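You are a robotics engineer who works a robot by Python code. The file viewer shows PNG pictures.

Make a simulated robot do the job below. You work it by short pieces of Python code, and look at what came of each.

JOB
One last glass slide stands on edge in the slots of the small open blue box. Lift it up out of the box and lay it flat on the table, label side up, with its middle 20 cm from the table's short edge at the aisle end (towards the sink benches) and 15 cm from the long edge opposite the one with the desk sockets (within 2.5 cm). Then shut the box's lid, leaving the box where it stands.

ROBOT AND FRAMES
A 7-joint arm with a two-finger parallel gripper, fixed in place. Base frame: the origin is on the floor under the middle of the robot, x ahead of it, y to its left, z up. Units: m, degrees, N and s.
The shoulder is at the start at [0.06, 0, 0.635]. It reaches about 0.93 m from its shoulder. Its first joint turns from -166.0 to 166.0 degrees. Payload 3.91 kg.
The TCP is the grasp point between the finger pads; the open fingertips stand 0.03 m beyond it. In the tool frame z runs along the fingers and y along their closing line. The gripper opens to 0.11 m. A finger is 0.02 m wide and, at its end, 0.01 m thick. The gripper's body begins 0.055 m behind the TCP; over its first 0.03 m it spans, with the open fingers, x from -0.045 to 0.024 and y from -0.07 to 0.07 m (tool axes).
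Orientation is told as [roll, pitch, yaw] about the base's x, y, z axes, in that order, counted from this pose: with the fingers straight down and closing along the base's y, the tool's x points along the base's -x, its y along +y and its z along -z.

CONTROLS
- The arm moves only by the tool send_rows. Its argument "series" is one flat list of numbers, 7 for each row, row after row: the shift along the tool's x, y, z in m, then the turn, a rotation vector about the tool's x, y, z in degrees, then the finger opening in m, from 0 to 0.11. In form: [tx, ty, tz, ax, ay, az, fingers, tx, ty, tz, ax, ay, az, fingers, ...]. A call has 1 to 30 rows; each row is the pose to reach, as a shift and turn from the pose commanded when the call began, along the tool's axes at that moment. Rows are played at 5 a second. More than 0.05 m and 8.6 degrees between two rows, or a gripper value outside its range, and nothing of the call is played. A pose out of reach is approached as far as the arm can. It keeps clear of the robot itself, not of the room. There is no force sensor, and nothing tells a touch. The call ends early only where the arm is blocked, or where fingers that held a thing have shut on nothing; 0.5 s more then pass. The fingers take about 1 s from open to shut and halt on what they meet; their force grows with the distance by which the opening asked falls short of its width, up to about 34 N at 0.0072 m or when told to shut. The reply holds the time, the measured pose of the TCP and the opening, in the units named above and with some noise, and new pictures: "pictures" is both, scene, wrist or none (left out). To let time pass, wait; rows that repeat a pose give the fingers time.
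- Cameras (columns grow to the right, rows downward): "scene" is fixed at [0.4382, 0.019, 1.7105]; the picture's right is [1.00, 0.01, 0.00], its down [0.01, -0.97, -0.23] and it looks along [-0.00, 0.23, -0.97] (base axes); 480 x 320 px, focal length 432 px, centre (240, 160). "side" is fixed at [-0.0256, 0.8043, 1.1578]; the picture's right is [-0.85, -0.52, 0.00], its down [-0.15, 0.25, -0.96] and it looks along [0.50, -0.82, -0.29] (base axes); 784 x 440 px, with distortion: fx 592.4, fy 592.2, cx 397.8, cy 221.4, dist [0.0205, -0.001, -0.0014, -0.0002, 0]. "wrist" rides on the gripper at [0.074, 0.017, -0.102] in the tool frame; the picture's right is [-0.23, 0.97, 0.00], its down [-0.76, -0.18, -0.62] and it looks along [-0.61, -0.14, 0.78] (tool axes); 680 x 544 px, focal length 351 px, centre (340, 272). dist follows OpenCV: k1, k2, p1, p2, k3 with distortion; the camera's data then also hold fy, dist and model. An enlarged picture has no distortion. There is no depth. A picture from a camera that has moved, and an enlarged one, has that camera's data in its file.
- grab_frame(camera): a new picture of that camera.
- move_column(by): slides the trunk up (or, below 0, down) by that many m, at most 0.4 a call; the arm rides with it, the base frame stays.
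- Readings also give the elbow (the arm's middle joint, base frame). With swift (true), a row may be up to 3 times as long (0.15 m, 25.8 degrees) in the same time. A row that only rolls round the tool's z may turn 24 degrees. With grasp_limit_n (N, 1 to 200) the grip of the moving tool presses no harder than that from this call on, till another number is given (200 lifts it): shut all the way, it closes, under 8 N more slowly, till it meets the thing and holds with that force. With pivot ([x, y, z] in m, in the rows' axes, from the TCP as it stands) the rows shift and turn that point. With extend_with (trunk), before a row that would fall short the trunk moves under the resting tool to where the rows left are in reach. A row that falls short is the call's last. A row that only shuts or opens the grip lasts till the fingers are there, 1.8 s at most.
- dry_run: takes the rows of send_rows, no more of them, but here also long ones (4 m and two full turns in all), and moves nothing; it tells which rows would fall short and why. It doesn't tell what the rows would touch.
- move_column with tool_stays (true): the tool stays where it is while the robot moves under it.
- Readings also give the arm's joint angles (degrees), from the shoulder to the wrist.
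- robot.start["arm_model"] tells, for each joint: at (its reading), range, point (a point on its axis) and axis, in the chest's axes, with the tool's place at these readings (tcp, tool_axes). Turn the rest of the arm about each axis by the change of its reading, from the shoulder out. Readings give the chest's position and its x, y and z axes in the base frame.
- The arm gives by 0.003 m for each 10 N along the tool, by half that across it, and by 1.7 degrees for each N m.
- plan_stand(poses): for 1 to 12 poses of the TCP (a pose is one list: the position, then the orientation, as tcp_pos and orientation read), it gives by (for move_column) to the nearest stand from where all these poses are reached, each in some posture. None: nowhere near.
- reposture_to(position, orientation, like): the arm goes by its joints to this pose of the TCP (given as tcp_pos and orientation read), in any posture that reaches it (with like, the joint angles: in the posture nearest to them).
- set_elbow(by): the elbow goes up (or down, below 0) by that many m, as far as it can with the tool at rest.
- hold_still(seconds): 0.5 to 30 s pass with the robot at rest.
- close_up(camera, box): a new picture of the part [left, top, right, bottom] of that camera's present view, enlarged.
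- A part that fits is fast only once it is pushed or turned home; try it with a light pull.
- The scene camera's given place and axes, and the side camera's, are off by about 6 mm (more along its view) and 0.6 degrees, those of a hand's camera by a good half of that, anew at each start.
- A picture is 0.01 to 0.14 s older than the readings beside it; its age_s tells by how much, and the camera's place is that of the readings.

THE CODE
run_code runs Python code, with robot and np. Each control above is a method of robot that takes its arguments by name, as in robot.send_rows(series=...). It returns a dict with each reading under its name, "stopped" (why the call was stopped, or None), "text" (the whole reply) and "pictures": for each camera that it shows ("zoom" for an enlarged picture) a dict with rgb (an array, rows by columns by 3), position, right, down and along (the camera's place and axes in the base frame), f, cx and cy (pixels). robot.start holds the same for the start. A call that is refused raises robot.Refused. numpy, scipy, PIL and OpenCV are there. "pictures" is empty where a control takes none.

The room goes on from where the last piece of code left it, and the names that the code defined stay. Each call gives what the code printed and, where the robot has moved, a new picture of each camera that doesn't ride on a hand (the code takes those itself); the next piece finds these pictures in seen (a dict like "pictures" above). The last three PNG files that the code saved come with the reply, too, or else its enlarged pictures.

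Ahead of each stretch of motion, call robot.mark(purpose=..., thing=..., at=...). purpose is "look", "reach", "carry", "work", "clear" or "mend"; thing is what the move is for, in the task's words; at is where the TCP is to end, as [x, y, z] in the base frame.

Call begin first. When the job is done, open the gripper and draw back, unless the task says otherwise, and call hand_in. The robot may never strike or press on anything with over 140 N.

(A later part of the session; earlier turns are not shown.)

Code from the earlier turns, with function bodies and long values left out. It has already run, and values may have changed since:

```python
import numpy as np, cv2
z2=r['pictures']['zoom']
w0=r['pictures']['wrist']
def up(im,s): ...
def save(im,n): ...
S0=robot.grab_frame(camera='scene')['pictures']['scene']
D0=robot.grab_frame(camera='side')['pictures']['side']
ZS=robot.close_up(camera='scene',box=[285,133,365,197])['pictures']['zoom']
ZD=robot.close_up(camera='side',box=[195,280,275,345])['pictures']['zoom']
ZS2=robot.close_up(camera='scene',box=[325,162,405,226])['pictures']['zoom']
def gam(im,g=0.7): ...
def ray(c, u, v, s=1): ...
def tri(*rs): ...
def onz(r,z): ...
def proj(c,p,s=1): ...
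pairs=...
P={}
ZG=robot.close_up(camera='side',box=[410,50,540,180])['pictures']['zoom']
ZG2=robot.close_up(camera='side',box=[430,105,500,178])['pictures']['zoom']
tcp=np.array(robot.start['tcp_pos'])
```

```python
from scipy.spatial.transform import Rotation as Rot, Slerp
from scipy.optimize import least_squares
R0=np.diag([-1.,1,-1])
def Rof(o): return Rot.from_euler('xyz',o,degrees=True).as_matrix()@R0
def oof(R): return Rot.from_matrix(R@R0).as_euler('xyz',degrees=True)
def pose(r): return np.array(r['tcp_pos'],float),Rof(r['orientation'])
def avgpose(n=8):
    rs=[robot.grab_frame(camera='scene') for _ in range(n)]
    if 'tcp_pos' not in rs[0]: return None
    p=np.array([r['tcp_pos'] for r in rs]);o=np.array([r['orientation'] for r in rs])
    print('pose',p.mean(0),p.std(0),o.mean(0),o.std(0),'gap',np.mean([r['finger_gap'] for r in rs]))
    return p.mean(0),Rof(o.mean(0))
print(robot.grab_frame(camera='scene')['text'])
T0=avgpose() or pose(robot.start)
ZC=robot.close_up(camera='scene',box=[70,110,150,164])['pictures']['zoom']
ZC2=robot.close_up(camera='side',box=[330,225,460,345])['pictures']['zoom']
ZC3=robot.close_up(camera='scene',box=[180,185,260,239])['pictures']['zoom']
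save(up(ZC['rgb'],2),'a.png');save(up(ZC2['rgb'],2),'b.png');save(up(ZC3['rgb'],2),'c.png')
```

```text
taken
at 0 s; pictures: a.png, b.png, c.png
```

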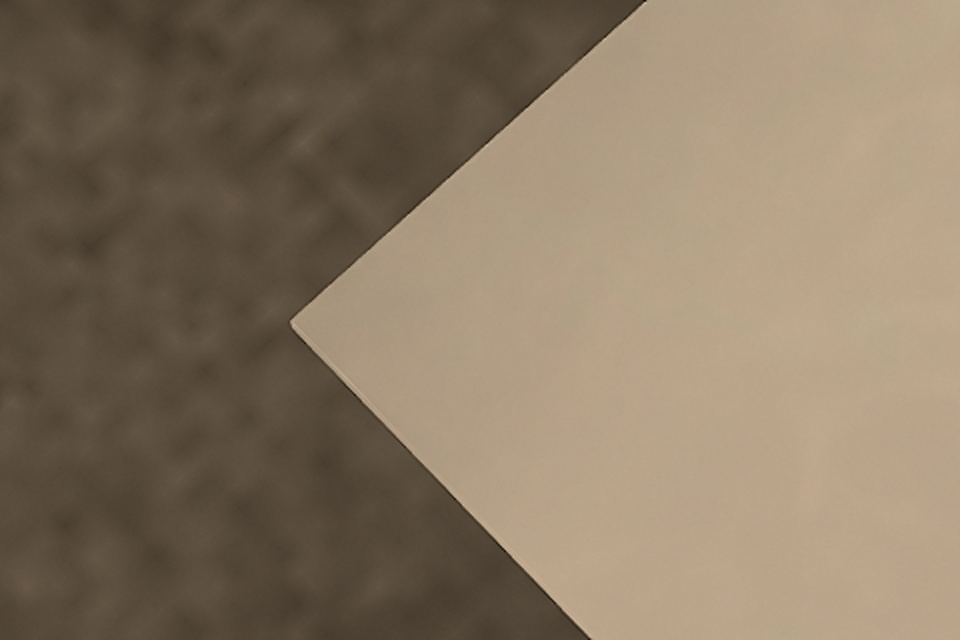

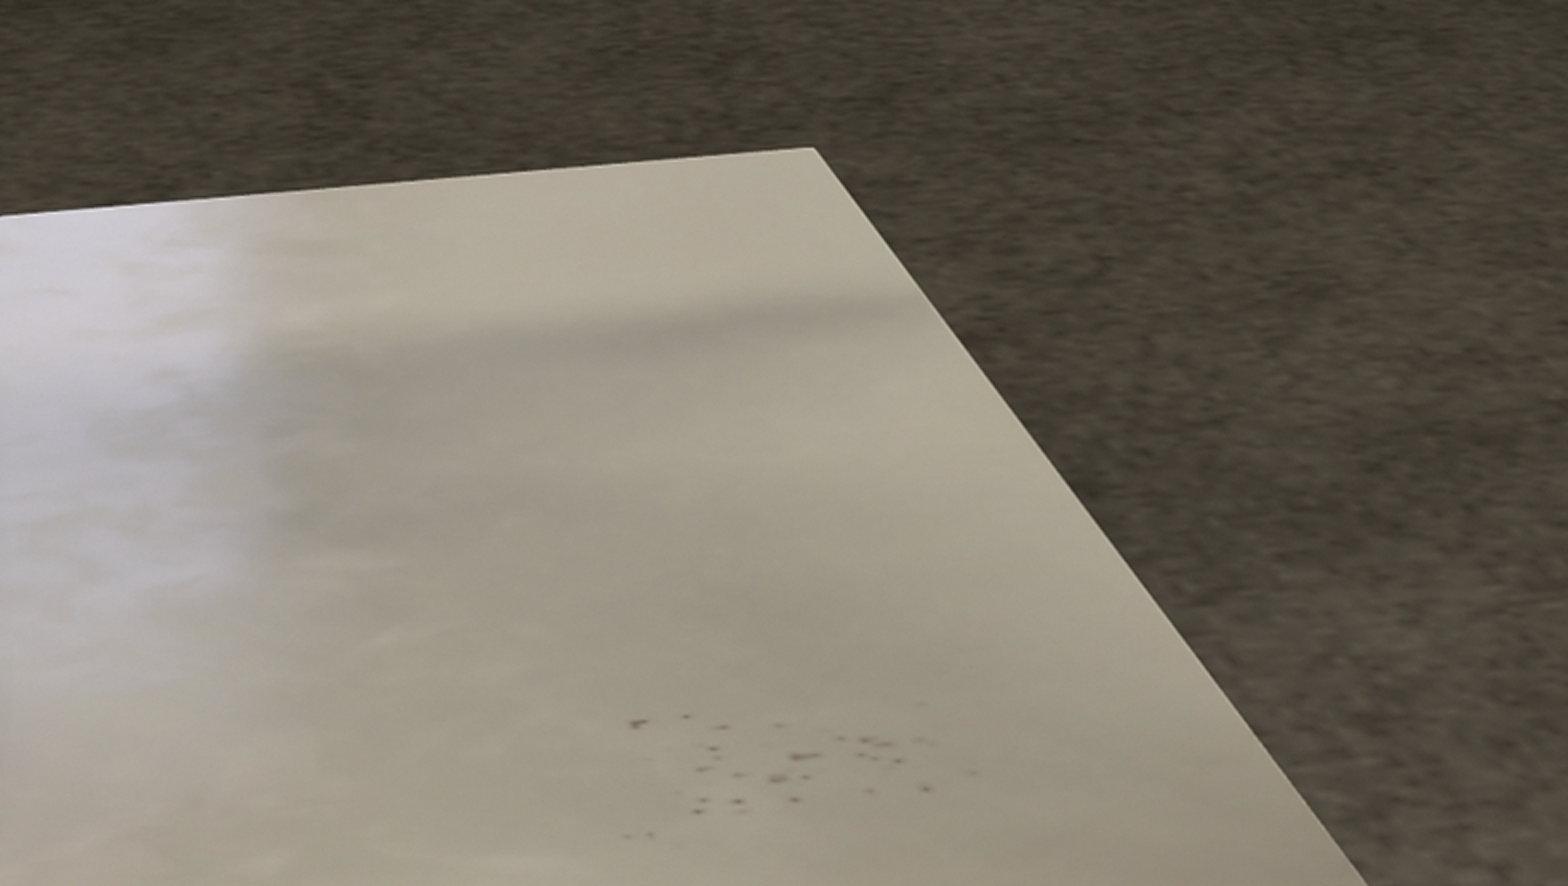

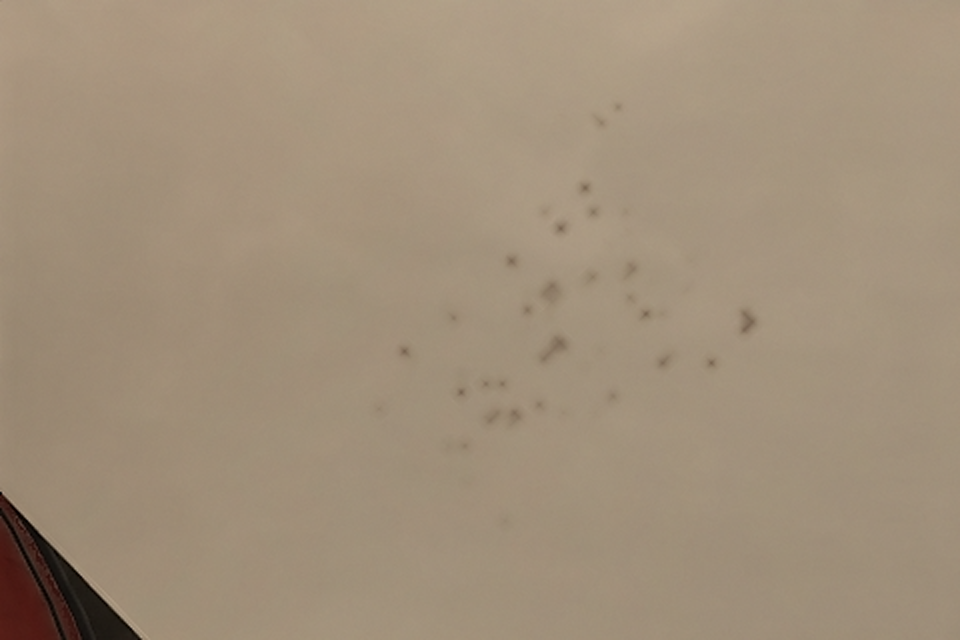

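```python
par0=dict(zt=0.745,bx=0.589,by=0.267,byaw=45.2,W=0.084,L=0.102,H=0.024,cx=0.09,cy=0.30,tyaw=45,TW=0.7,tip=0.03,fw=0.01,sv=0.022,sz=0.028,su=0.0,sl=0.0753,sv2=0.022)
for c in ('scene','side','wrist'):
    for i in range(6): par0[f'{c}{i}']=0.
for k in 'ABCDE': par0[k+'x']=0.4; par0[k+'y']=0.12
prior={'tip':(0.03,0.001),'fw':(0.01,0.0005)}
for c,s,a in (('scene',.004,.4),('side',.004,.4),('wrist',.0025,.25)):
    for i in range(3): prior[f'{c}{i}']=(0,s*(1.7 if i==2 else 1)); prior[f'{c}{i+3}']=(0,a)
def fix(c,name,q):
    A=np.array([c['right'],c['down'],c['along']]).T
    U,_,Vt=np.linalg.svd(A);A=U@Vt
    d=[q[f'{name}{i}'] for i in range(6)]
    B=A@Rot.from_rotvec(d[3:],degrees=True).as_matrix()
    o=dict(c); o.update(position=c['position']+A@d[:3],right=B[:,0],down=B[:,1],along=B[:,2]); return o
def bx(q,u,v,h):
    a=np.radians(q['byaw']);U=np.array([np.cos(a),np.sin(a),0]);V=np.array([np.sin(a),-np.cos(a),0])
    return np.array([q['bx'],q['by'],q['zt']+h])+u*U+v*V
def tb(q,u,v):
    a=np.radians(q['tyaw']);U=np.array([np.cos(a),np.sin(a),0]);V=np.array([np.sin(a),-np.cos(a),0])
    return np.array([q['cx'],q['cy'],q['zt']])+u*U+v*V
F={'FL':lambda q:bx(q,q['W']/2,0,q['H']),'FR':lambda q:bx(q,-q['W']/2,0,q['H']),'BL':lambda q:bx(q,q['W']/2,q['L'],q['H']),'BR':lambda q:bx(q,-q['W']/2,q['L'],q['H']),
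'FRb':lambda q:bx(q,-q['W']/2,0,0),'FLb':lambda q:bx(q,q['W']/2,0,0),'BRb':lambda q:bx(q,-q['W']/2,q['L'],0),
'sL':lambda q:bx(q,q['su']+q['sl']/2,q['sv'],q['sz']),'sR':lambda q:bx(q,q['su']-q['sl']/2,q['sv2'],q['sz']),
'C1':lambda q:tb(q,0,0),'C2':lambda q:tb(q,0,q['TW'])}
for k in 'ABCDE': F[k]=lambda q,k=k:np.array([q[k+'x'],q[k+'y'],q['zt']])
def tipf(T,sx,y): return lambda q:T[0]+T[1]@np.array([sx*q['fw'],y,q['tip']])
OBS=[];LIN=[]
def ob(c,n,s,f,uv,sig=2): OBS.append((c,n,s,F[f] if isinstance(f,str) else f,np.array(uv,float),sig,f if isinstance(f,str) else 'tip'))
for k,(a,b) in pairs.items(): ob(ZS,'scene',3,k,a);ob(ZD,'side',2,k,b)
ob(ZD,'side',2,'FLb',(345,832));ob(ZS,'scene',3,'BRb',(766,918));ob(w0,'wrist',2,'BRb',(1265,485))
ob(ZC,'scene',2,'C1',(289,322));ob(ZC2,'side',2,'C2',(814,147));ob(w0,'wrist',2,'C2',(624,544))
for k,a,b in [('A',(748,321),(639,723)),('B',(711,363),(686,717)),('C',(405,352),(925,789)),('D',(585,188),(698,812)),('E',(512,261),(795,800))]:
    ob(ZC3,'scene',2,k,a,1);ob(ZC2,'side',2,k,b,1)
ob(w0,'wrist',2,'A',(1287,118));ob(w0,'wrist',2,'B',(1272,105))
for sx,y,uv in [(1,.055,(952,340)),(-1,.055,(952,428)),(1,-.055,(411,456)),(-1,-.055,(451,524))]: ob(w0,'wrist',2,tipf(T0,sx,y),uv)
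ob(ZG2,'side',2,tipf(T0,1,-.055),(1005,641),4);ob(ZG2,'side',2,tipf(T0,-1,-.055),(883,629),4)
EL={'short':lambda q:(tb(q,0,0),tb(q,0,.5)),'l1':lambda q:(tb(q,0,0),tb(q,.5,0)),'l2':lambda q:(tb(q,0,q['TW']),tb(q,.5,q['TW']))}
def ln(c,n,s,e,uv,sig=2): LIN.append((c,n,s,EL[e] if isinstance(e,str) else e,uv,sig))
ln(S0,'scene',3,'short',(806,960));ln(S0,'scene',3,'l1',(740,0));ln(S0,'scene',3,'l2',(1086,960));ln(S0,'scene',3,'l2',(1440,561))
ln(ZC2,'side',2,'short',(1367,886));ln(ZC2,'side',2,'l2',(0,216));ln(D0,'side',2,'short',(1090,880));ln(z2,'side',1,'l2',(0,125));ln(w0,'wrist',2,'short',(1019,0));ln(w0,'wrist',2,'l2',(862,658))
def fit(verbose=True):
    keys=list(par0)
    def res(x):
        q=dict(zip(keys,x));r=[]
        cache={}
        def fx(c,n):
            if id(c) not in cache: cache[id(c)]=fix(c,n,q)
            return cache[id(c)]
        for c,n,s,f,uv,sig,_ in OBS: r+=list((proj(fx(c,n),f(q),s)-uv)/sig)
        for c,n,s,e,uv,sig in LIN:
            o,d=ray(fx(c,n),*uv,s);a,b=e(q);nn=np.cross(a-o,b-o);nn/=np.linalg.norm(nn);r.append(nn@d*c['f']*s/sig)
        for k,(m,s) in prior.items(): r.append((q[k]-m)/s)
        return np.array(r)
    sol=least_squares(res,[par0[k] for k in keys],x_scale='jac')
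    sd=np.sqrt(np.diag(np.linalg.inv(sol.jac.T@sol.jac)))
    q=dict(zip(keys,sol.x));par0.update(q)
    if verbose:
        print('; '.join(f'{k}={v:.4f}±{s:.4f}' for k,v,s in zip(keys,sol.x,sd)))
        for i,o in enumerate(OBS):
            if np.abs(sol.fun[2*i:2*i+2]).max()>1.5: print(i,o[1],o[6],o[4],sol.fun[2*i:2*i+2]*o[5])
        print('lines',sol.fun[2*len(OBS):2*len(OBS)+len(LIN)],'cost',sol.cost)
    return q
Q=fit()
print('slide',(F['sL'](Q)+F['sR'](Q))/2,'target',tb(Q,.2,.15))
# gripper body corners
wf=fix(w0,'wrist',Q)
for a,b in [((1245,603),(783,155)),((130,768),(1105,74))]:
    p,e=tri(ray(wf,*a,2),ray(fix(ZG2,'side',Q),*b,2)); print(T0[1].T@(p-T0[0]),e)
```

```text
zt=0.7434±0.0017; bx=0.5852±0.0016; by=0.2645±0.0020; byaw=45.1665±0.1570; W=0.0847±0.0005; L=0.1028±0.0006; H=0.0235±0.0002; cx=0.0838±0.0020; cy=0.2958±0.0023; tyaw=45.2068±0.1477; TW=0.7133±0.0037; tip=0.0299±0.0009; fw=0.0096±0.0002; sv=0.0229±0.0004; sz=0.0274±0.0003; su=-0.0002±0.0001; sl=0.0755±0.0005; sv2=0.0228±0.0003; scene0=-0.0052±0.0030; scene1=0.0035±0.0032; scene2=-0.0105±0.0038; scene3=-0.0874±0.1886; scene4=-0.2166±0.1784; scene5=0.2605±0.1505; side0=0.0003±0.0027; side1=0.0004±0.0017; side2=0.0049±0.0050; side3=-0.1405±0.0704; side4=-0.0288±0.1368; side5=0.2418±0.0670; wrist0=0.0011±0.0006; wrist1=-0.0005±0.0008; wrist2=0.0042±0.0009; wrist3=-0.2050±0.1714; wrist4=0.0425±0.1975; wrist5=-0.0553±0.1276; Ax=0.4338±0.0010; Ay=0.1205±0.0014; Bx=0.4270±0.0009; By=0.1127±0.0014; Cx=0.3688±0.0009; Cy=0.1146±0.0014; Dx=0.4027±0.0009; Dy=0.1460±0.0015; Ex=0.3888±0.0009; Ey=0.1319±0.0015
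2 scene FR [298. 410.] [-6.6169  6.4042]
12 scene FRb [273. 454.] [-0.2461 -3.2285]
lines [ 0.7637 -0.3904  0.6518  0.6544 -1.4971 -0.1101 -0.7836 -0.0811  1.2531  0.0733] cost 28.88745959340442
slide [0.6013 0.2482 0.7708] target [0.3311 0.332  0.7434]
[ 0.0223  0.0538 -0.0543] [0.00015635121280053584, 0.0001563512128006678]
[ 0.0235 -0.0521 -0.0546] [2.80475135749241e-05, 2.8047513575067643e-05]
at 0 s; pictures: none, as the robot has not moved
```

```python
del OBS[2]
Q=fit()
SL=(F['sL'](Q)+F['sR'](Q))/2; TG=tb(Q,.2,.15); print(SL,TG)
CMD=[T0[0].copy(),Rof([0,0,0])]
def rows(path,base=None):
    p0,Ra=base or CMD; s=[]
    for p,R,g in path:
        s+=list(Ra.T@(np.array(p)-p0))+list(Rot.from_matrix(Ra.T@R).as_rotvec(degrees=True))+[g]
    return [float(x) for x in s]
def steps(path,base=None):
    p0,Ra=base or CMD;o=[]
    for p,R,g in path:
        o.append((round(float(np.linalg.norm(p-p0)),4),round(float(np.degrees(Rot.from_matrix(Ra.T@R).magnitude())),1)));p0,Ra=p,R
    return o
def go(path,**k):
    r=robot.send_rows(series=rows(path),**k)
    CMD[0],CMD[1]=np.array(path[-1][0],float),path[-1][1]
    print(r['text']);print('cmd',CMD[0],oof(CMD[1]),'stopped',r['stopped']);return r
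def sl(Ra,Rb,t): return Ra@Rot.from_rotvec(t*Rot.from_matrix(Ra.T@Rb).as_rotvec()).as_matrix()
def ease(t): return t*t*(3-2*t)
def bez(Ps,t):
    Ps=[np.array(p,float) for p in Ps]
    while len(Ps)>1: Ps=[a+(b-a)*t for a,b in zip(Ps,Ps[1:])]
    return Ps[0]
Rg=Rof([0,0,Q['byaw']])
hov=SL+[0,0,0.03+0.025]
N=17
pathA=[(bez([CMD[0],[0.52,0.10,0.98],hov+[0,0,0.10],hov],ease(i/N)),sl(CMD[1],Rg,ease(min(1,i/(N-2)))),0.11+(0.013-0.11)*min(1,i/10)) for i in range(1,N+1)]
print(steps(pathA))
print(robot.dry_run(series=rows(pathA))['text'])
for yaw in (45,0,-45):
    Rp=Rof([48,0,yaw]);print(yaw,Rp[:,1],Rp[:,2])
    pp=TG-Rp[:,2]*0.047
    print(robot.dry_run(series=rows([(hov,Rg,.013),(hov-[0,0,.033],Rg,.013),(hov+[0,0,.02],Rg,.013),(pp+[0,0,.03],Rp,.013),(pp,Rp,.013)]))['text'])
```

```text
zt=0.7438±0.0017; bx=0.5849±0.0016; by=0.2638±0.0020; byaw=45.2374±0.1579; W=0.0848±0.0005; L=0.1027±0.0006; H=0.0234±0.0002; cx=0.0836±0.0020; cy=0.2959±0.0023; tyaw=45.2002±0.1477; TW=0.7134±0.0037; tip=0.0299±0.0009; fw=0.0096±0.0002; sv=0.0230±0.0004; sz=0.0273±0.0003; su=-0.0001±0.0001; sl=0.0754±0.0005; sv2=0.0228±0.0004; scene0=-0.0031±0.0031; scene1=0.0026±0.0032; scene2=-0.0106±0.0038; scene3=-0.1456±0.1902; scene4=-0.3421±0.1810; scene5=0.3228±0.1510; side0=0.0009±0.0027; side1=0.0006±0.0017; side2=0.0063±0.0050; side3=-0.1232±0.0707; side4=-0.0558±0.1370; side5=0.2537±0.0676; wrist0=0.0011±0.0006; wrist1=-0.0005±0.0008; wrist2=0.0042±0.0009; wrist3=-0.1959±0.1717; wrist4=0.0317±0.1976; wrist5=-0.0522±0.1277; Ax=0.4337±0.0010; Ay=0.1202±0.0014; Bx=0.4268±0.0009; By=0.1124±0.0014; Cx=0.3687±0.0009; Cy=0.1144±0.0014; Dx=0.4025±0.0009; Dy=0.1458±0.0015; Ex=0.3887±0.0009; Ey=0.1317±0.0015
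lines [ 0.9172 -0.0105  0.6882  0.6395 -1.4758 -0.0964 -0.7397 -0.0554  1.2852  0.004 ] cost 15.235932390277934
[0.601  0.2476 0.7711] [0.3309 0.3321 0.7438]
[(0.0076, 0.6), (0.0213, 1.6), (0.0324, 2.5), (0.0407, 3.2), (0.046, 3.8), (0.0484, 4.2), (0.0482, 4.4), (0.0457, 4.5), (0.0415, 4.4), (0.0363, 4.2), (0.0307, 3.8), (0.0254, 3.2), (0.0208, 2.5), (0.0167, 1.6), (0.0128, 0.6), (0.0083, 0.0), (0.003, 0.0)]
would fall short: row 6, 7, 8, 9, 10, 11, 12, 13 (row 6: joint 6 at its end (1 is at the shoulder); short by 0.024 m and 2.0 degrees; another posture of the arm reaches the last pose; with extend_with the robot looks for a place from which the rows are in reach)
45 [-0.4731  0.4731  0.7431] [-0.5255  0.5255 -0.6691]
every row is in reach
0 [0.     0.6691 0.7431] [ 0.      0.7431 -0.6691]
every row is in reach
-45 [0.4731 0.4731 0.7431] [ 0.5255  0.5255 -0.6691]
every row is in reach
at 0 s; pictures: scene, side
```

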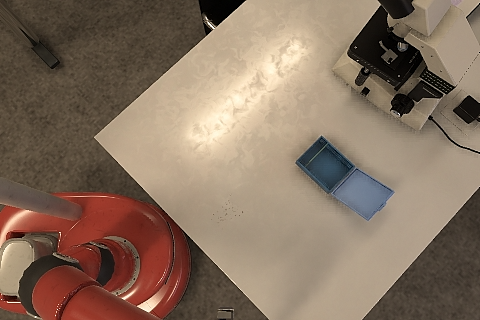

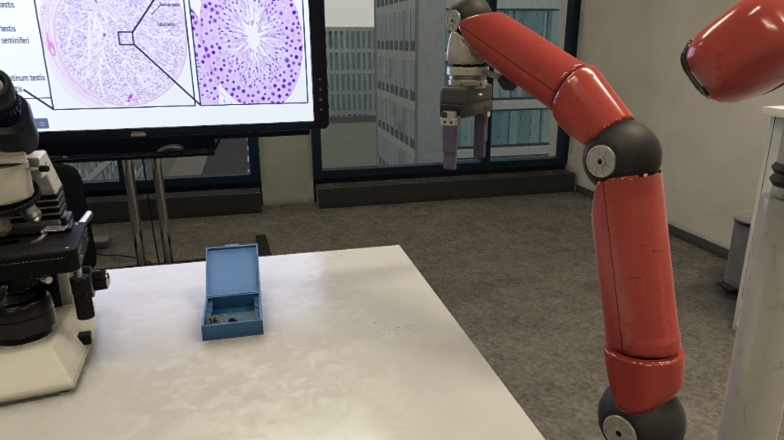

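```python
AM=robot.start['arm_model'];CP=np.array(robot.start['chest position']);CA=np.array(robot.start['chest axes']).T
AX=np.array(AM['axis']);AX/=np.linalg.norm(AX,axis=1)[:,None];PT=np.array(AM['point']);AT=np.array(AM['at']);RG=np.array(AM['range'])
def fk(j,pts=False):
    R=np.eye(3);t=np.zeros(3);ps=[]
    for i in range(7):
        ps.append(CP+CA@(R@PT[i]+t))
        Ri=Rot.from_rotvec(AX[i]*np.radians(j[i]-AT[i])).as_matrix()
        t=t+R@(PT[i]-Ri@PT[i]);R=R@Ri
    p=CP+CA@(R@np.array(AM['tcp'])+t);Rt=CA@R@np.array(AM['tool_axes']).T
    return (p,Rt,ps) if pts else (p,Rt)
def ik(p,R,j0):
    j0=np.clip(j0,RG[:,0]+.01,RG[:,1]-.01)
    def res(j):
        a,b=fk(j);return np.r_[(a-p)*1000,Rot.from_matrix(b.T@R).as_rotvec(degrees=True)*3,(j-j0)*0.02]
    s=least_squares(res,j0,bounds=(RG[:,0],RG[:,1]));return s.x,np.linalg.norm(s.fun[:6])
J=np.array(robot.start['joint angles']);print(fk(J))
np.set_printoptions(precision=4)
for dz in (-.033,0,.02,.04,.06,.08):
    j,e=ik(hov+[0,0,dz],Rg,J);print(round(hov[2]+dz,3),j.round(1),round(e,2))
jg=ik(hov,Rg,J)[0]
for yaw in (45,20,0,-20,-45):
    Rp=Rof([48,0,yaw]);pp=TG-Rp[:,2]*0.047
    j,e=ik(pp,Rp,jg);print(yaw,j.round(1),round(e,2),fk(j,1)[2][3].round(3),fk(j,1)[2][5].round(3))
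N=16
pathA=[(bez([CMD[0],[0.49,0.04,0.90],hov+[-0.01,-0.02,0.035],hov],ease(i/N)*.7+.3*i/N),sl(CMD[1],Rg,ease(min(1,i/(N-2)))),0.11+(0.013-0.11)*min(1,i/10)) for i in range(1,N+1)]
print(steps(pathA));print(np.array([p[0] for p in pathA]))
print(robot.dry_run(series=rows(pathA))['text'])
```

```text
(array([ 0.406 , -0.1298,  0.9799]), array([[-1.    ,  0.    , -0.0002],
       [ 0.    ,  1.    , -0.0007],
       [ 0.0002, -0.0007, -1.    ]]))
0.793 [-20.2  38.1  10.4  43.3  -6.4  99.  -17.9] 0.01
0.826 [-22.2  42.    7.4  30.2  -5.2 108.  -19.1] 0.03
0.846 [-24.2  46.2   1.2  18.2  -1.  115.  -20.6] 2.4
0.866 [-24.4  45.1   0.4  17.3  -0.3 115.  -20.7] 10.56
0.886 [-24.4  44.    0.3  16.3  -0.2 115.  -20.7] 19.02
0.906 [-24.4  43.    0.3  15.2  -0.2 115.  -20.7] 27.76
45 [-17.5  11.7  10.2  98.3  43.2  88.6 -25.7] 0.02 [0.165 0.041 0.994] [0.463 0.2   0.913]
20 [-19.8  -0.3   4.9 112.8  51.3  71.8 -14.2] 0.02 [0.092 0.016 1.01 ] [0.395 0.156 0.913]
0 [-21.2  -9.8   5.9 122.4  54.7  55.7  -0.7] 0.03 [ 0.033 -0.005  1.01 ] [0.331 0.145 0.913]
-20 [-21.  -18.   12.3 128.9  52.4  38.5  20.4] 0.03 [-0.019 -0.02   1.002] [0.267 0.156 0.913]
-45 [ -2.6 -27.8  36.4 131.   40.4  27.7  59.1] 0.03 [-0.089  0.017  0.98 ] [0.199 0.2   0.912]
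[(0.0164, 0.7), (0.0252, 1.8), (0.0327, 2.8), (0.0387, 3.6), (0.0429, 4.2), (0.0452, 4.6), (0.0455, 4.8), (0.0437, 4.8), (0.04, 4.6), (0.0349, 4.2), (0.0287, 3.6), (0.0222, 2.8), (0.016, 1.8), (0.0107, 0.7), (0.0066, 0.0), (0.0036, 0.0)]
[[ 0.4141 -0.1159  0.9749]
 [ 0.4244 -0.0949  0.9654]
 [ 0.438  -0.0676  0.9536]
 [ 0.4543 -0.0351  0.9404]
 [ 0.4727  0.0012  0.9265]
 [ 0.4923  0.0395  0.9126]
 [ 0.5122  0.0781  0.8991]
 [ 0.5315  0.1151  0.8863]
 [ 0.5492  0.149   0.8746]
 [ 0.5646  0.1784  0.8639]
 [ 0.5773  0.2024  0.8544]
 [ 0.5869  0.2207  0.8461]
 [ 0.5936  0.2334  0.839 ]
 [ 0.5978  0.2414  0.8332]
 [ 0.6001  0.2457  0.8289]
 [ 0.601   0.2476  0.8261]]
every row is in reach
at 0 s; pictures: scene, side
```

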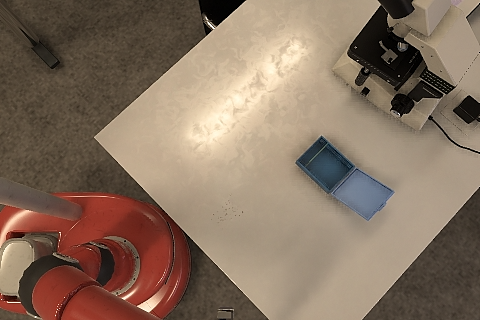

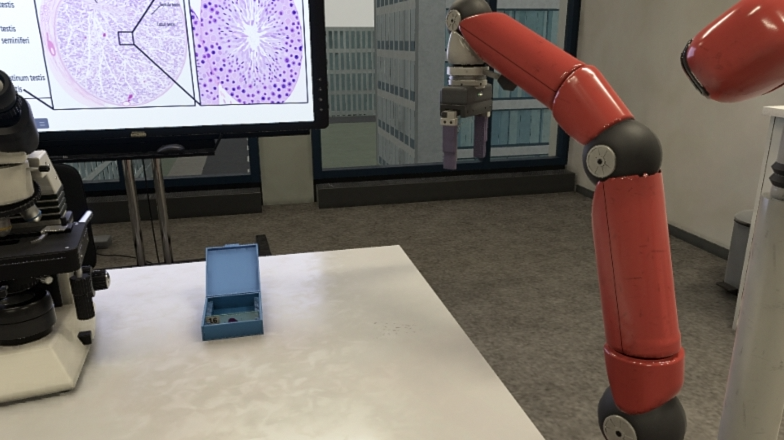

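```python
robot.mark(purpose='reach',thing='glass slide',at=[float(x) for x in SL+[0,0,0.022]])
r1=go(pathA,pictures='wrist');T1=pose(r1)
w1=robot.grab_frame(camera='wrist')['pictures']['wrist']
save(up(gam(w1['rgb']),2),'a.png')
D1=robot.close_up(camera='side',box=[195,275,275,345])['pictures']['zoom'];save(up(gam(D1['rgb']),2),'b.png')
W1=robot.close_up(camera='wrist',box=[240,80,420,250])['pictures']['zoom'];save(up(gam(W1['rgb']),2),'c.png')
```

```text
clock: 4.2
tcp_pos: [0.5999, 0.2468, 0.8261]
orientation: [-0.3, -0.1, 45.2]
finger_gap: 0.0126
joint angles: [-18.5, 40.5, 18.3, 33.6, -12.5, 106.8, -16.2]
elbow: [0.3106, 0.098, 0.894]
joints allow a turn about the tool's z of: [200.0, -160.0]
trunk travel left (down, up): [-0.19, 0.0]
chest position: [0.002, 0.0016, 0.635]
chest axes: [[1.0, 0.0, -0.0027], [0.0, 1.0, -0.0024], [0.0027, 0.0024, 1.0]]
cmd [0.601  0.2476 0.8261] [ 0.      0.     45.2374] stopped None
at 4 s; pictures: scene, side, a.png, b.png, c.png
```

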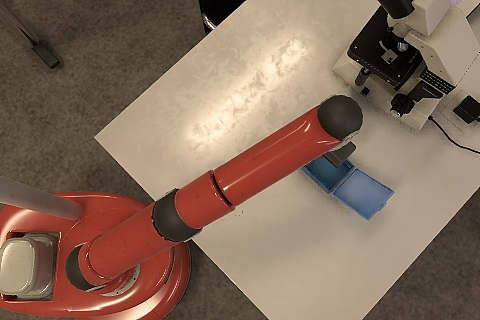

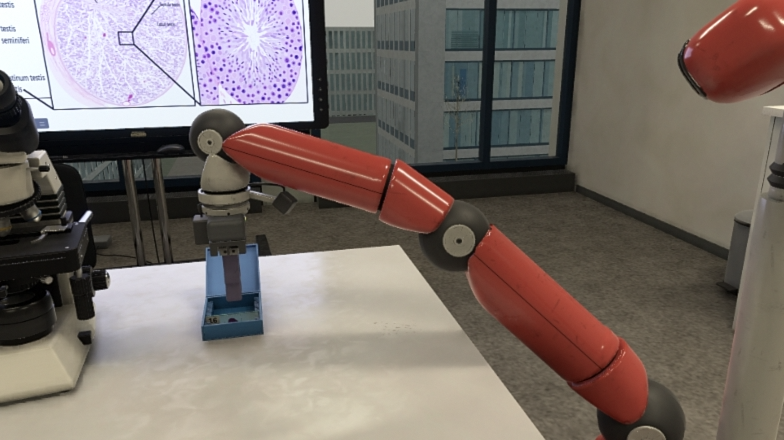

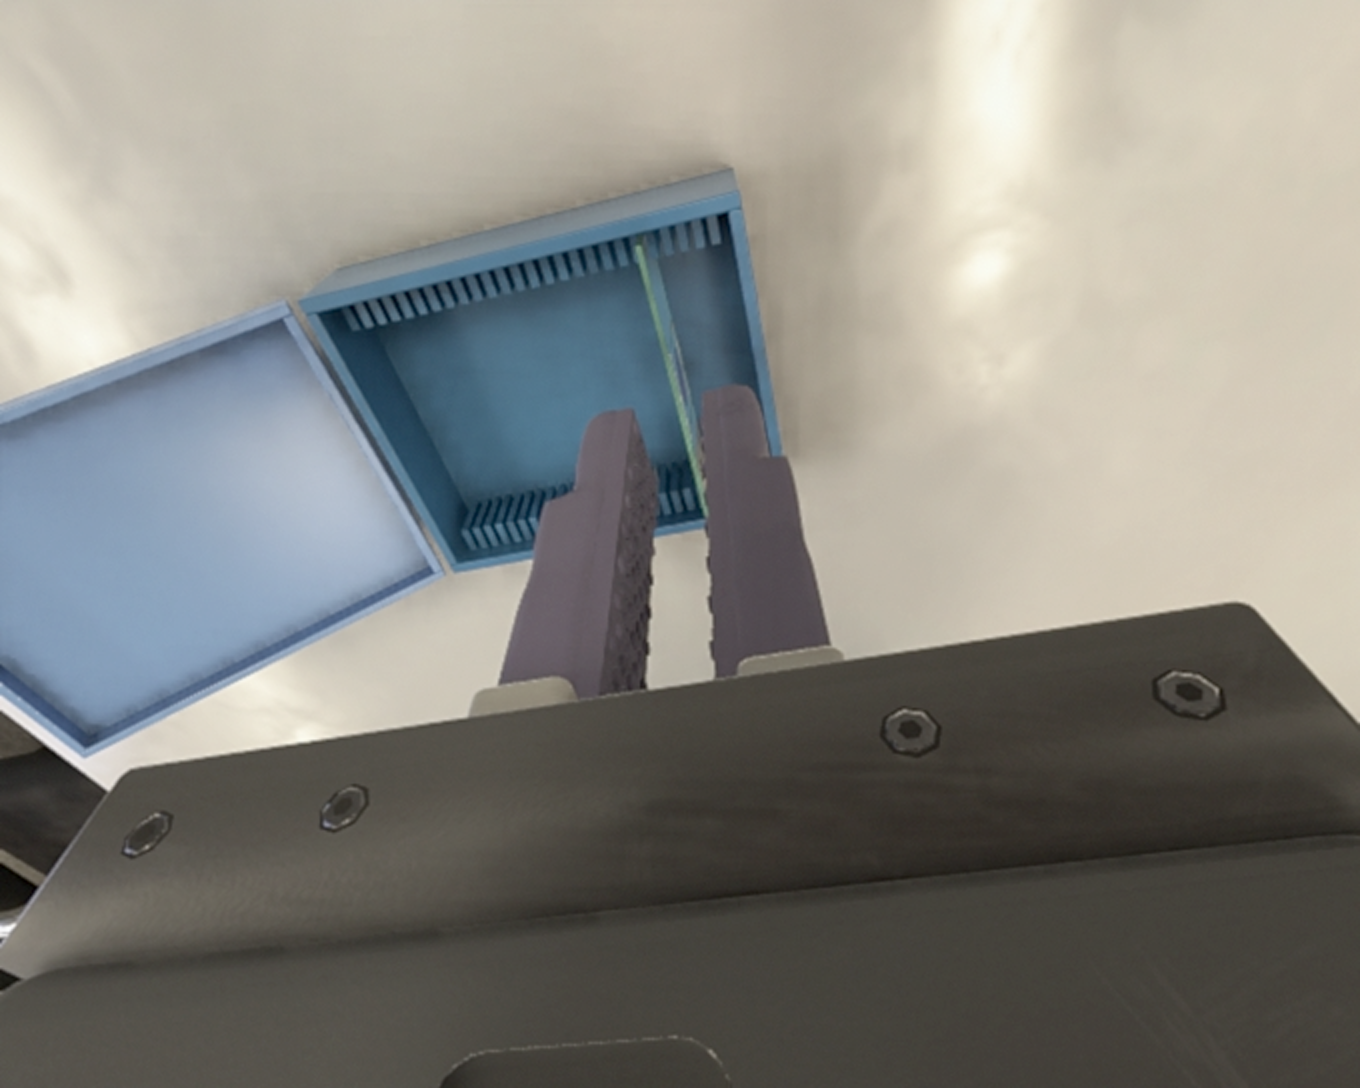

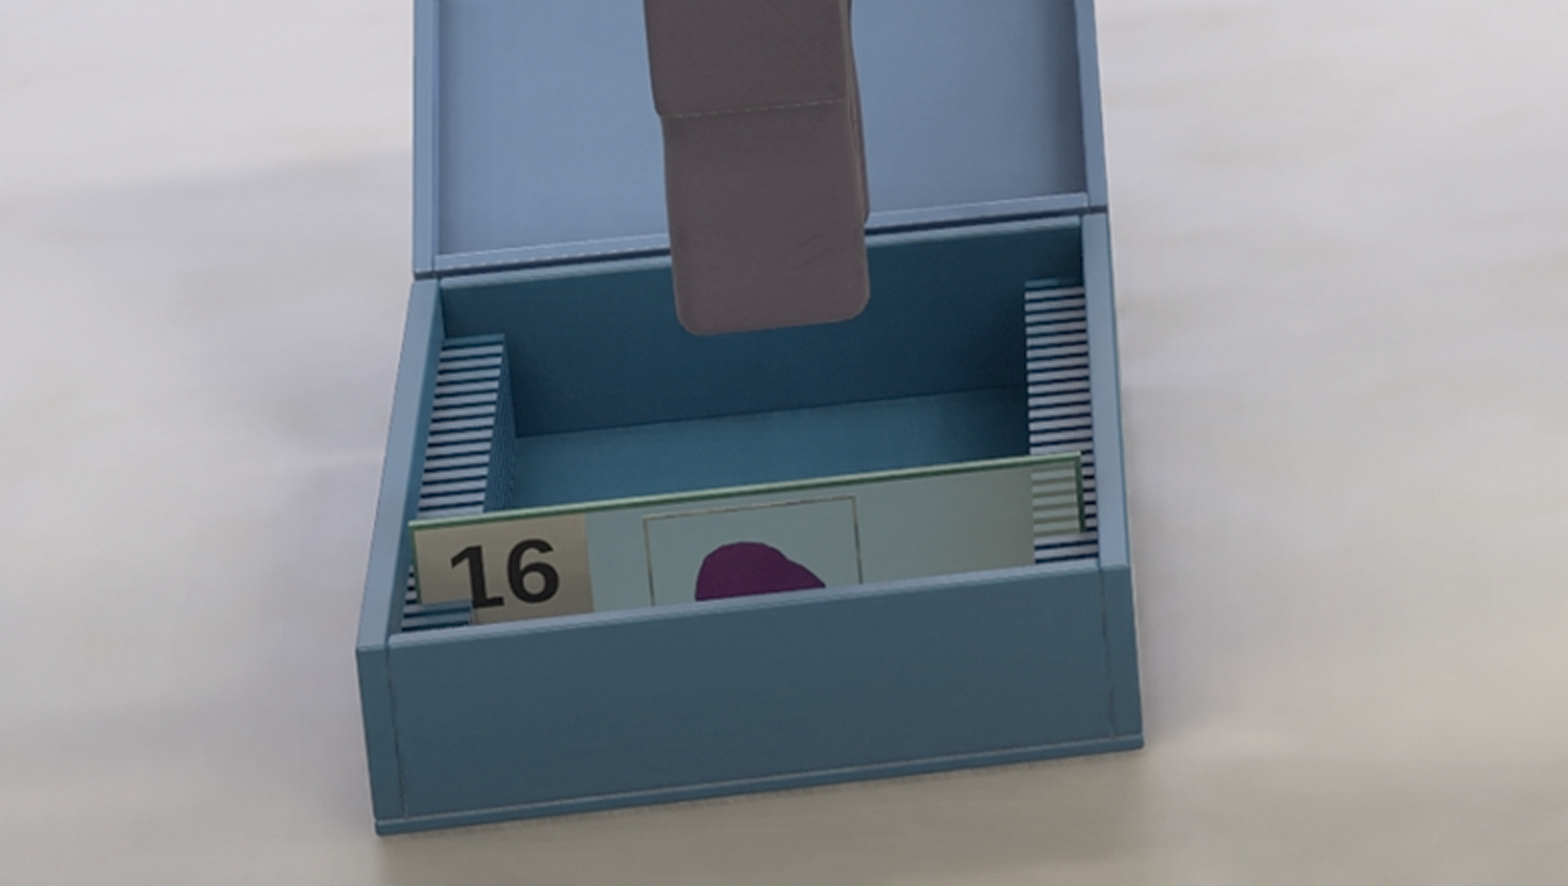

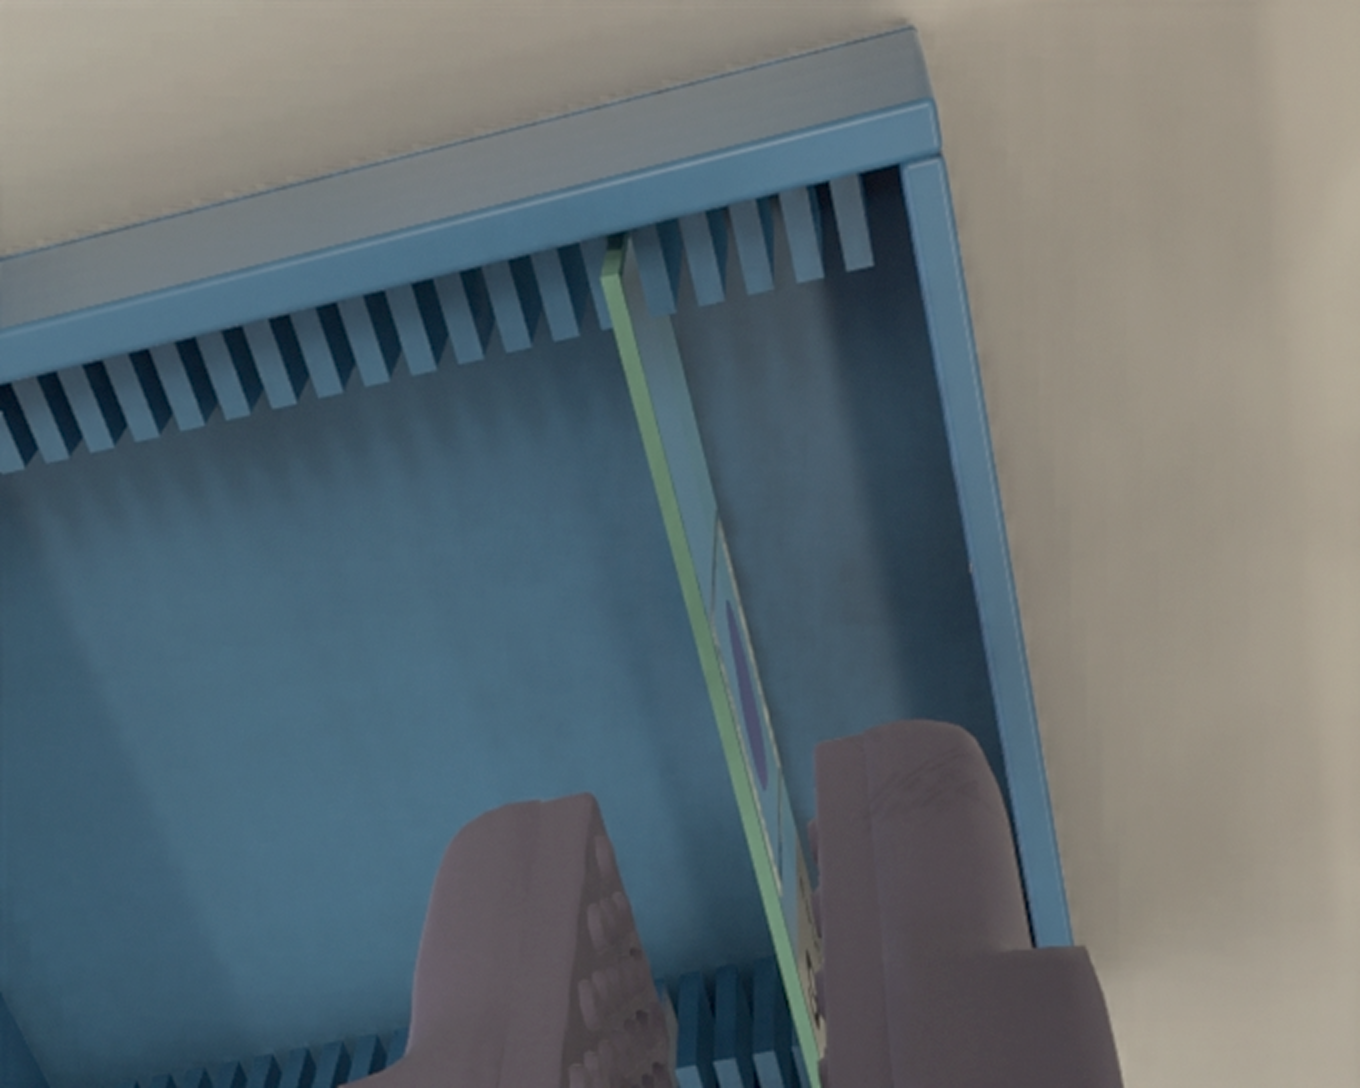

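```python
for c in (r1['pictures']['wrist'],w1,W1): print(c['position'],c['along'],T1[1].T@(c['position']-T1[0]),T1[1].T@c['along'])
print(T0[1].T@(w0['position']-T0[0]),T0[1].T@w0['along'])
ob(W1,'wrist',2,'FRb',(913,26),4);ob(W1,'wrist',2,'FR',(935,97),4);ob(W1,'wrist',2,'sR',(610,277),3)
ob(w1,'wrist',2,'BR',(298,301),1.5);ob(w1,'wrist',2,'BL',(453,572),1.5);ob(w1,'wrist',2,'BRb',(338,268),2)
ln(W1,'wrist',2,lambda q:(F['sL'](q),F['sR'](q)),(806,1050),3)
ob(W1,'wrist',2,tipf(T1,1,.0064),(815,746),4);ob(W1,'wrist',2,tipf(T1,1,-.0064),(593,792),4)
ob(D1,'side',2,tipf(T1,0,.0064+.009),(774,328),5)
Q=fit()
SL=(F['sL'](Q)+F['sR'](Q))/2; TG=tb(Q,.2,.15); print(SL,TG)
for k in ('sL','sR','FR','FL'): print(k,T1[1].T@(F[k](Q)-T1[0]))
```

```text
[0.5337 0.2072 0.9278] [ 0.5316  0.3252 -0.7821] [ 0.0746  0.0185 -0.1019] [-0.604  -0.144   0.7839]
[0.5337 0.2072 0.9278] [ 0.5316  0.3252 -0.7821] [ 0.0746  0.0185 -0.1019] [-0.604  -0.144   0.7839]
[0.5337 0.2072 0.9278] [ 0.5316  0.3252 -0.7821] [ 0.0746  0.0185 -0.1019] [-0.604  -0.144   0.7839]
[ 0.0744  0.0169 -0.1001] [-0.6062 -0.1433  0.7822]
zt=0.7409±0.0010; bx=0.5884±0.0003; by=0.2665±0.0002; byaw=45.0675±0.1018; W=0.0856±0.0002; L=0.1036±0.0003; H=0.0235±0.0002; cx=0.0822±0.0011; cy=0.3000±0.0010; tyaw=45.0602±0.1023; TW=0.7205±0.0016; tip=0.0300±0.0009; fw=0.0095±0.0002; sv=0.0233±0.0003; sz=0.0275±0.0002; su=-0.0000±0.0001; sl=0.0761±0.0003; sv2=0.0230±0.0002; scene0=-0.0020±0.0030; scene1=0.0018±0.0031; scene2=-0.0169±0.0019; scene3=-0.0757±0.1786; scene4=-0.2917±0.1739; scene5=0.4526±0.0976; side0=-0.0031±0.0019; side1=0.0020±0.0015; side2=-0.0024±0.0013; side3=-0.1161±0.0680; side4=0.0864±0.1073; side5=0.2835±0.0460; wrist0=0.0003±0.0003; wrist1=-0.0008±0.0007; wrist2=0.0033±0.0008; wrist3=-0.3659±0.1289; wrist4=0.0086±0.0957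; wrist5=-0.0611±0.0937; Ax=0.4353±0.0003; Ay=0.1218±0.0005; Bx=0.4283±0.0003; By=0.1140±0.0005; Cx=0.3696±0.0003; Cy=0.1161±0.0005; Dx=0.4039±0.0003; Dy=0.1477±0.0005; Ex=0.3899±0.0003; Ey=0.1336±0.0005
33 wrist tip [411. 456.] [ 6.5918 -1.8746]
34 wrist tip [451. 524.] [4.8333 0.2083]
43 wrist tip [815. 746.] [-22.5177   1.9226]
lines [ 0.8597 -0.1432  0.4743  0.5062 -1.45   -0.1555 -0.7496 -0.1409  1.7429  0.1639 -0.5234] cost 49.65768452120204
[0.6047 0.2501 0.7684] [0.3296 0.3357 0.7409]
sL [-0.0437 -0.001   0.0578]
sR [ 0.0324 -0.0006  0.0576]
FR [0.0371 0.0225 0.0615]
FL [-0.0485  0.0223  0.0616]
at 4 s; pictures: none, as the robot has not moved
```

```python
def camR(c):
    A=np.array([c['right'],c['down'],c['along']]).T;U,_,Vt=np.linalg.svd(A);return U@Vt
MR=Rot.from_matrix([T0[1].T@camR(w0),T1[1].T@camR(w1),Rof([0,0,0]).T@camR(w0),Rg.T@camR(w1)]).mean().as_matrix();MP=np.array([0.074,0.017,-0.102]);print(MR)
def toolof(c):
    R=camR(c)@MR.T;return c['position']-R@MP,R
def fkr(r):
    global CP,CA
    CP=np.array(r['chest position']);CA=np.array(r['chest axes']).T
    return fk(np.array(r['joint angles']))
for c,r in ((w0,robot.start),(w1,r1)):
    t=toolof(c);f=fkr(r);print(t[0],oof(t[1]),'|',r['tcp_pos'],r['orientation'],'|',f[0],oof(f[1]))
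for T,c in ((T0,w0),(T1,w1)):
    t=toolof(c);T[0][:]=t[0];T[1][:]=t[1]
Q=fit()
SL=(F['sL'](Q)+F['sR'](Q))/2; TG=tb(Q,.2,.15); print(SL,TG)
for k in ('sL','sR','FR','FL'): print(k,T1[1].T@(F[k](Q)-T1[0]))
```

```text
[[-0.229  -0.7625 -0.6051]
 [ 0.9734 -0.1777 -0.1444]
 [ 0.0026 -0.6221  0.7829]]
[ 0.4072 -0.1294  0.9794] [0.0716 0.0228 0.1208] | [0.4075, -0.1295, 0.9813] [0.0, 0.1, 0.1] | [ 0.406  -0.1298  0.9799] [-0.0388  0.0139 -0.0012]
[0.5983 0.2474 0.8259] [-0.2216 -0.0231 45.1477] | [0.5999, 0.2468, 0.8261] [-0.3, -0.1, 45.2] | [0.5989 0.2464 0.8265] [-0.2444  0.0112 45.1137]
zt=0.7401±0.0010; bx=0.5874±0.0003; by=0.2667±0.0002; byaw=45.0589±0.1018; W=0.0854±0.0002; L=0.1033±0.0003; H=0.0235±0.0002; cx=0.0821±0.0011; cy=0.3002±0.0010; tyaw=45.0634±0.1023; TW=0.7190±0.0016; tip=0.0297±0.0009; fw=0.0097±0.0002; sv=0.0232±0.0003; sz=0.0275±0.0002; su=-0.0000±0.0001; sl=0.0759±0.0003; sv2=0.0230±0.0002; scene0=-0.0022±0.0030; scene1=0.0018±0.0031; scene2=-0.0140±0.0019; scene3=-0.0682±0.1788; scene4=-0.3223±0.1741; scene5=0.4497±0.0977; side0=-0.0029±0.0019; side1=0.0030±0.0015; side2=-0.0011±0.0013; side3=-0.1408±0.0680; side4=0.0891±0.1073; side5=0.2900±0.0460; wrist0=0.0012±0.0003; wrist1=-0.0019±0.0007; wrist2=0.0042±0.0008; wrist3=-0.2961±0.1289; wrist4=-0.0163±0.0955; wrist5=-0.0577±0.0938; Ax=0.4346±0.0003; Ay=0.1224±0.0005; Bx=0.4277±0.0003; By=0.1145±0.0005; Cx=0.3691±0.0003; Cy=0.1166±0.0005; Dx=0.4033±0.0003; Dy=0.1482±0.0005; Ex=0.3893±0.0003; Ey=0.1341±0.0005
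33 wrist tip [411. 456.] [ 3.3703 -2.197 ]
41 wrist BL [453. 572.] [0.5305 2.419 ]
43 wrist tip [815. 746.] [-12.0896   1.394 ]
44 wrist tip [593. 792.] [10.8992 -2.412 ]
45 side tip [774. 328.] [ 2.7671 -9.1664]
lines [ 0.8176 -0.1412  0.5451  0.5276 -1.5172 -0.2491 -0.7512 -0.1279  1.7478  0.1955 -0.507 ] cost 36.375022970806064
[0.6037 0.2504 0.7676] [0.3296 0.3359 0.7401]
sL [-0.0439 -0.0017  0.0583]
sR [ 0.032  -0.0014  0.0583]
FR [0.0367 0.0216 0.0622]
FL [-0.0487  0.0215  0.0622]
at 4 s; pictures: none, as the robot has not moved
```

```python
par0['pad']=0.0006
def tipf(T,sx,y): return lambda q:T[0]+T[1]@np.array([sx*q['fw'],y+np.sign(y)*q['pad'],q['tip']])
OBS[:]=[o for o in OBS if o[6]!='tip']
for sx,y,uv in [(1,.055,(952,340)),(-1,.055,(952,428)),(1,-.055,(411,456)),(-1,-.055,(451,524))]: ob(w0,'wrist',2,tipf(T0,sx,y),uv)
ob(ZG2,'side',2,tipf(T0,1,-.055),(1005,641),4);ob(ZG2,'side',2,tipf(T0,-1,-.055),(883,629),4)
ob(W1,'wrist',2,tipf(T1,1,.0064),(815,746),4);ob(W1,'wrist',2,tipf(T1,1,-.0064),(593,792),4)
ob(D1,'side',2,tipf(T1,0,.0064+.008),(774,328),5)
Q=fit()
SL=(F['sL'](Q)+F['sR'](Q))/2; TG=tb(Q,.2,.15); print(SL,TG)
for k in ('sL','sR','FR','FL'): print(k,T1[1].T@(F[k](Q)-T1[0]))
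```

```text
zt=0.7408±0.0011; bx=0.5869±0.0003; by=0.2664±0.0002; byaw=45.0189±0.1019; W=0.0854±0.0002; L=0.1034±0.0003; H=0.0235±0.0002; cx=0.0820±0.0011; cy=0.3005±0.0010; tyaw=45.0152±0.1025; TW=0.7190±0.0016; tip=0.0298±0.0009; fw=0.0097±0.0002; sv=0.0233±0.0003; sz=0.0275±0.0002; su=-0.0000±0.0001; sl=0.0758±0.0003; sv2=0.0230±0.0002; scene0=-0.0026±0.0030; scene1=0.0017±0.0031; scene2=-0.0141±0.0019; scene3=-0.0727±0.1789; scene4=-0.3192±0.1741; scene5=0.5213±0.0983; side0=-0.0025±0.0019; side1=0.0029±0.0015; side2=-0.0006±0.0013; side3=-0.1229±0.0681; side4=0.0971±0.1071; side5=0.3219±0.0463; wrist0=0.0015±0.0003; wrist1=-0.0017±0.0007; wrist2=0.0027±0.0009; wrist3=-0.3090±0.1292; wrist4=-0.1044±0.0972; wrist5=-0.0604±0.0938; Ax=0.4341±0.0003; Ay=0.1224±0.0005; Bx=0.4272±0.0003; By=0.1145±0.0005; Cx=0.3686±0.0004; Cy=0.1167±0.0005; Dx=0.4028±0.0003; Dy=0.1482±0.0005; Ex=0.3888±0.0003; Ey=0.1341±0.0005; pad=0.0009±0.0002
lines [ 0.9502 -0.0208  0.3398  0.4162 -1.4877 -0.2964 -0.703  -0.0993  1.81    0.3393 -0.3979] cost 20.661935614531682
[0.6032 0.2501 0.7682] [0.3295 0.3359 0.7408]
sL [-0.0433 -0.0017  0.0577]
sR [ 0.0326 -0.0012  0.0576]
FR [0.0373 0.0218 0.0615]
FL [-0.0481  0.0216  0.0616]
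at 4 s; pictures: none, as the robot has not moved
```

```python
p0=CMD[0].copy();d=T1[1]@np.array([-0.0050,-0.0013,0.036])
path=[(p0+np.r_[d[:2]*a,d[2]*b],Rg,0.013) for a,b in [(.4,.15),(.85,.42),(1,.7),(1,.9),(1,1)]]
r2=go(path)
W2=robot.close_up(camera='wrist',box=[260,90,440,300])['pictures']['zoom'];save(up(gam(W2['rgb']),2),'a.png');T2=toolof(W2);print(T2[0],oof(T2[1]))
D2=robot.close_up(camera='side',box=[195,275,275,345])['pictures']['zoom'];save(up(gam(D2['rgb']),2),'b.png')
for k in ('sL','sR','FR','FL'): print(k,T2[1].T@(F[k](Q)-T2[0]),proj(fix(W2,'wrist',Q),F[k](Q),2))
```

```text
clock: 5.7
tcp_pos: [0.6047, 0.2491, 0.7878]
orientation: [-0.2, 0.0, 45.2]
finger_gap: 0.0126
joint angles: [-16.9, 38.3, 18.4, 44.2, -11.7, 98.6, -15.4]
elbow: [0.3072, 0.0868, 0.9045]
joints allow a turn about the tool's z of: [200.0, -170.0]
trunk travel left (down, up): [-0.19, 0.0]
chest position: [0.0021, 0.0016, 0.635]
chest axes: [[1.0, 0.0, -0.0028], [0.0, 1.0, -0.0024], [0.0028, 0.0024, 1.0]]
cmd [0.6056 0.2502 0.7901] [ 0.      0.     45.2374] stopped None
[0.6033 0.2504 0.7882] [-0.0594 -0.095  45.2789]
sL [-0.0376 -0.0004  0.0201] [ 714.168  1088.5005]
sR [0.0383 0.0002 0.0199] [487.1283 248.3655]
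FR [0.0429 0.0232 0.0239] [824.8904  68.1936]
FL [-0.0425  0.0228  0.024 ] [ 973.6331 1054.8875]
at 6 s; pictures: scene, side, a.png, b.png
```

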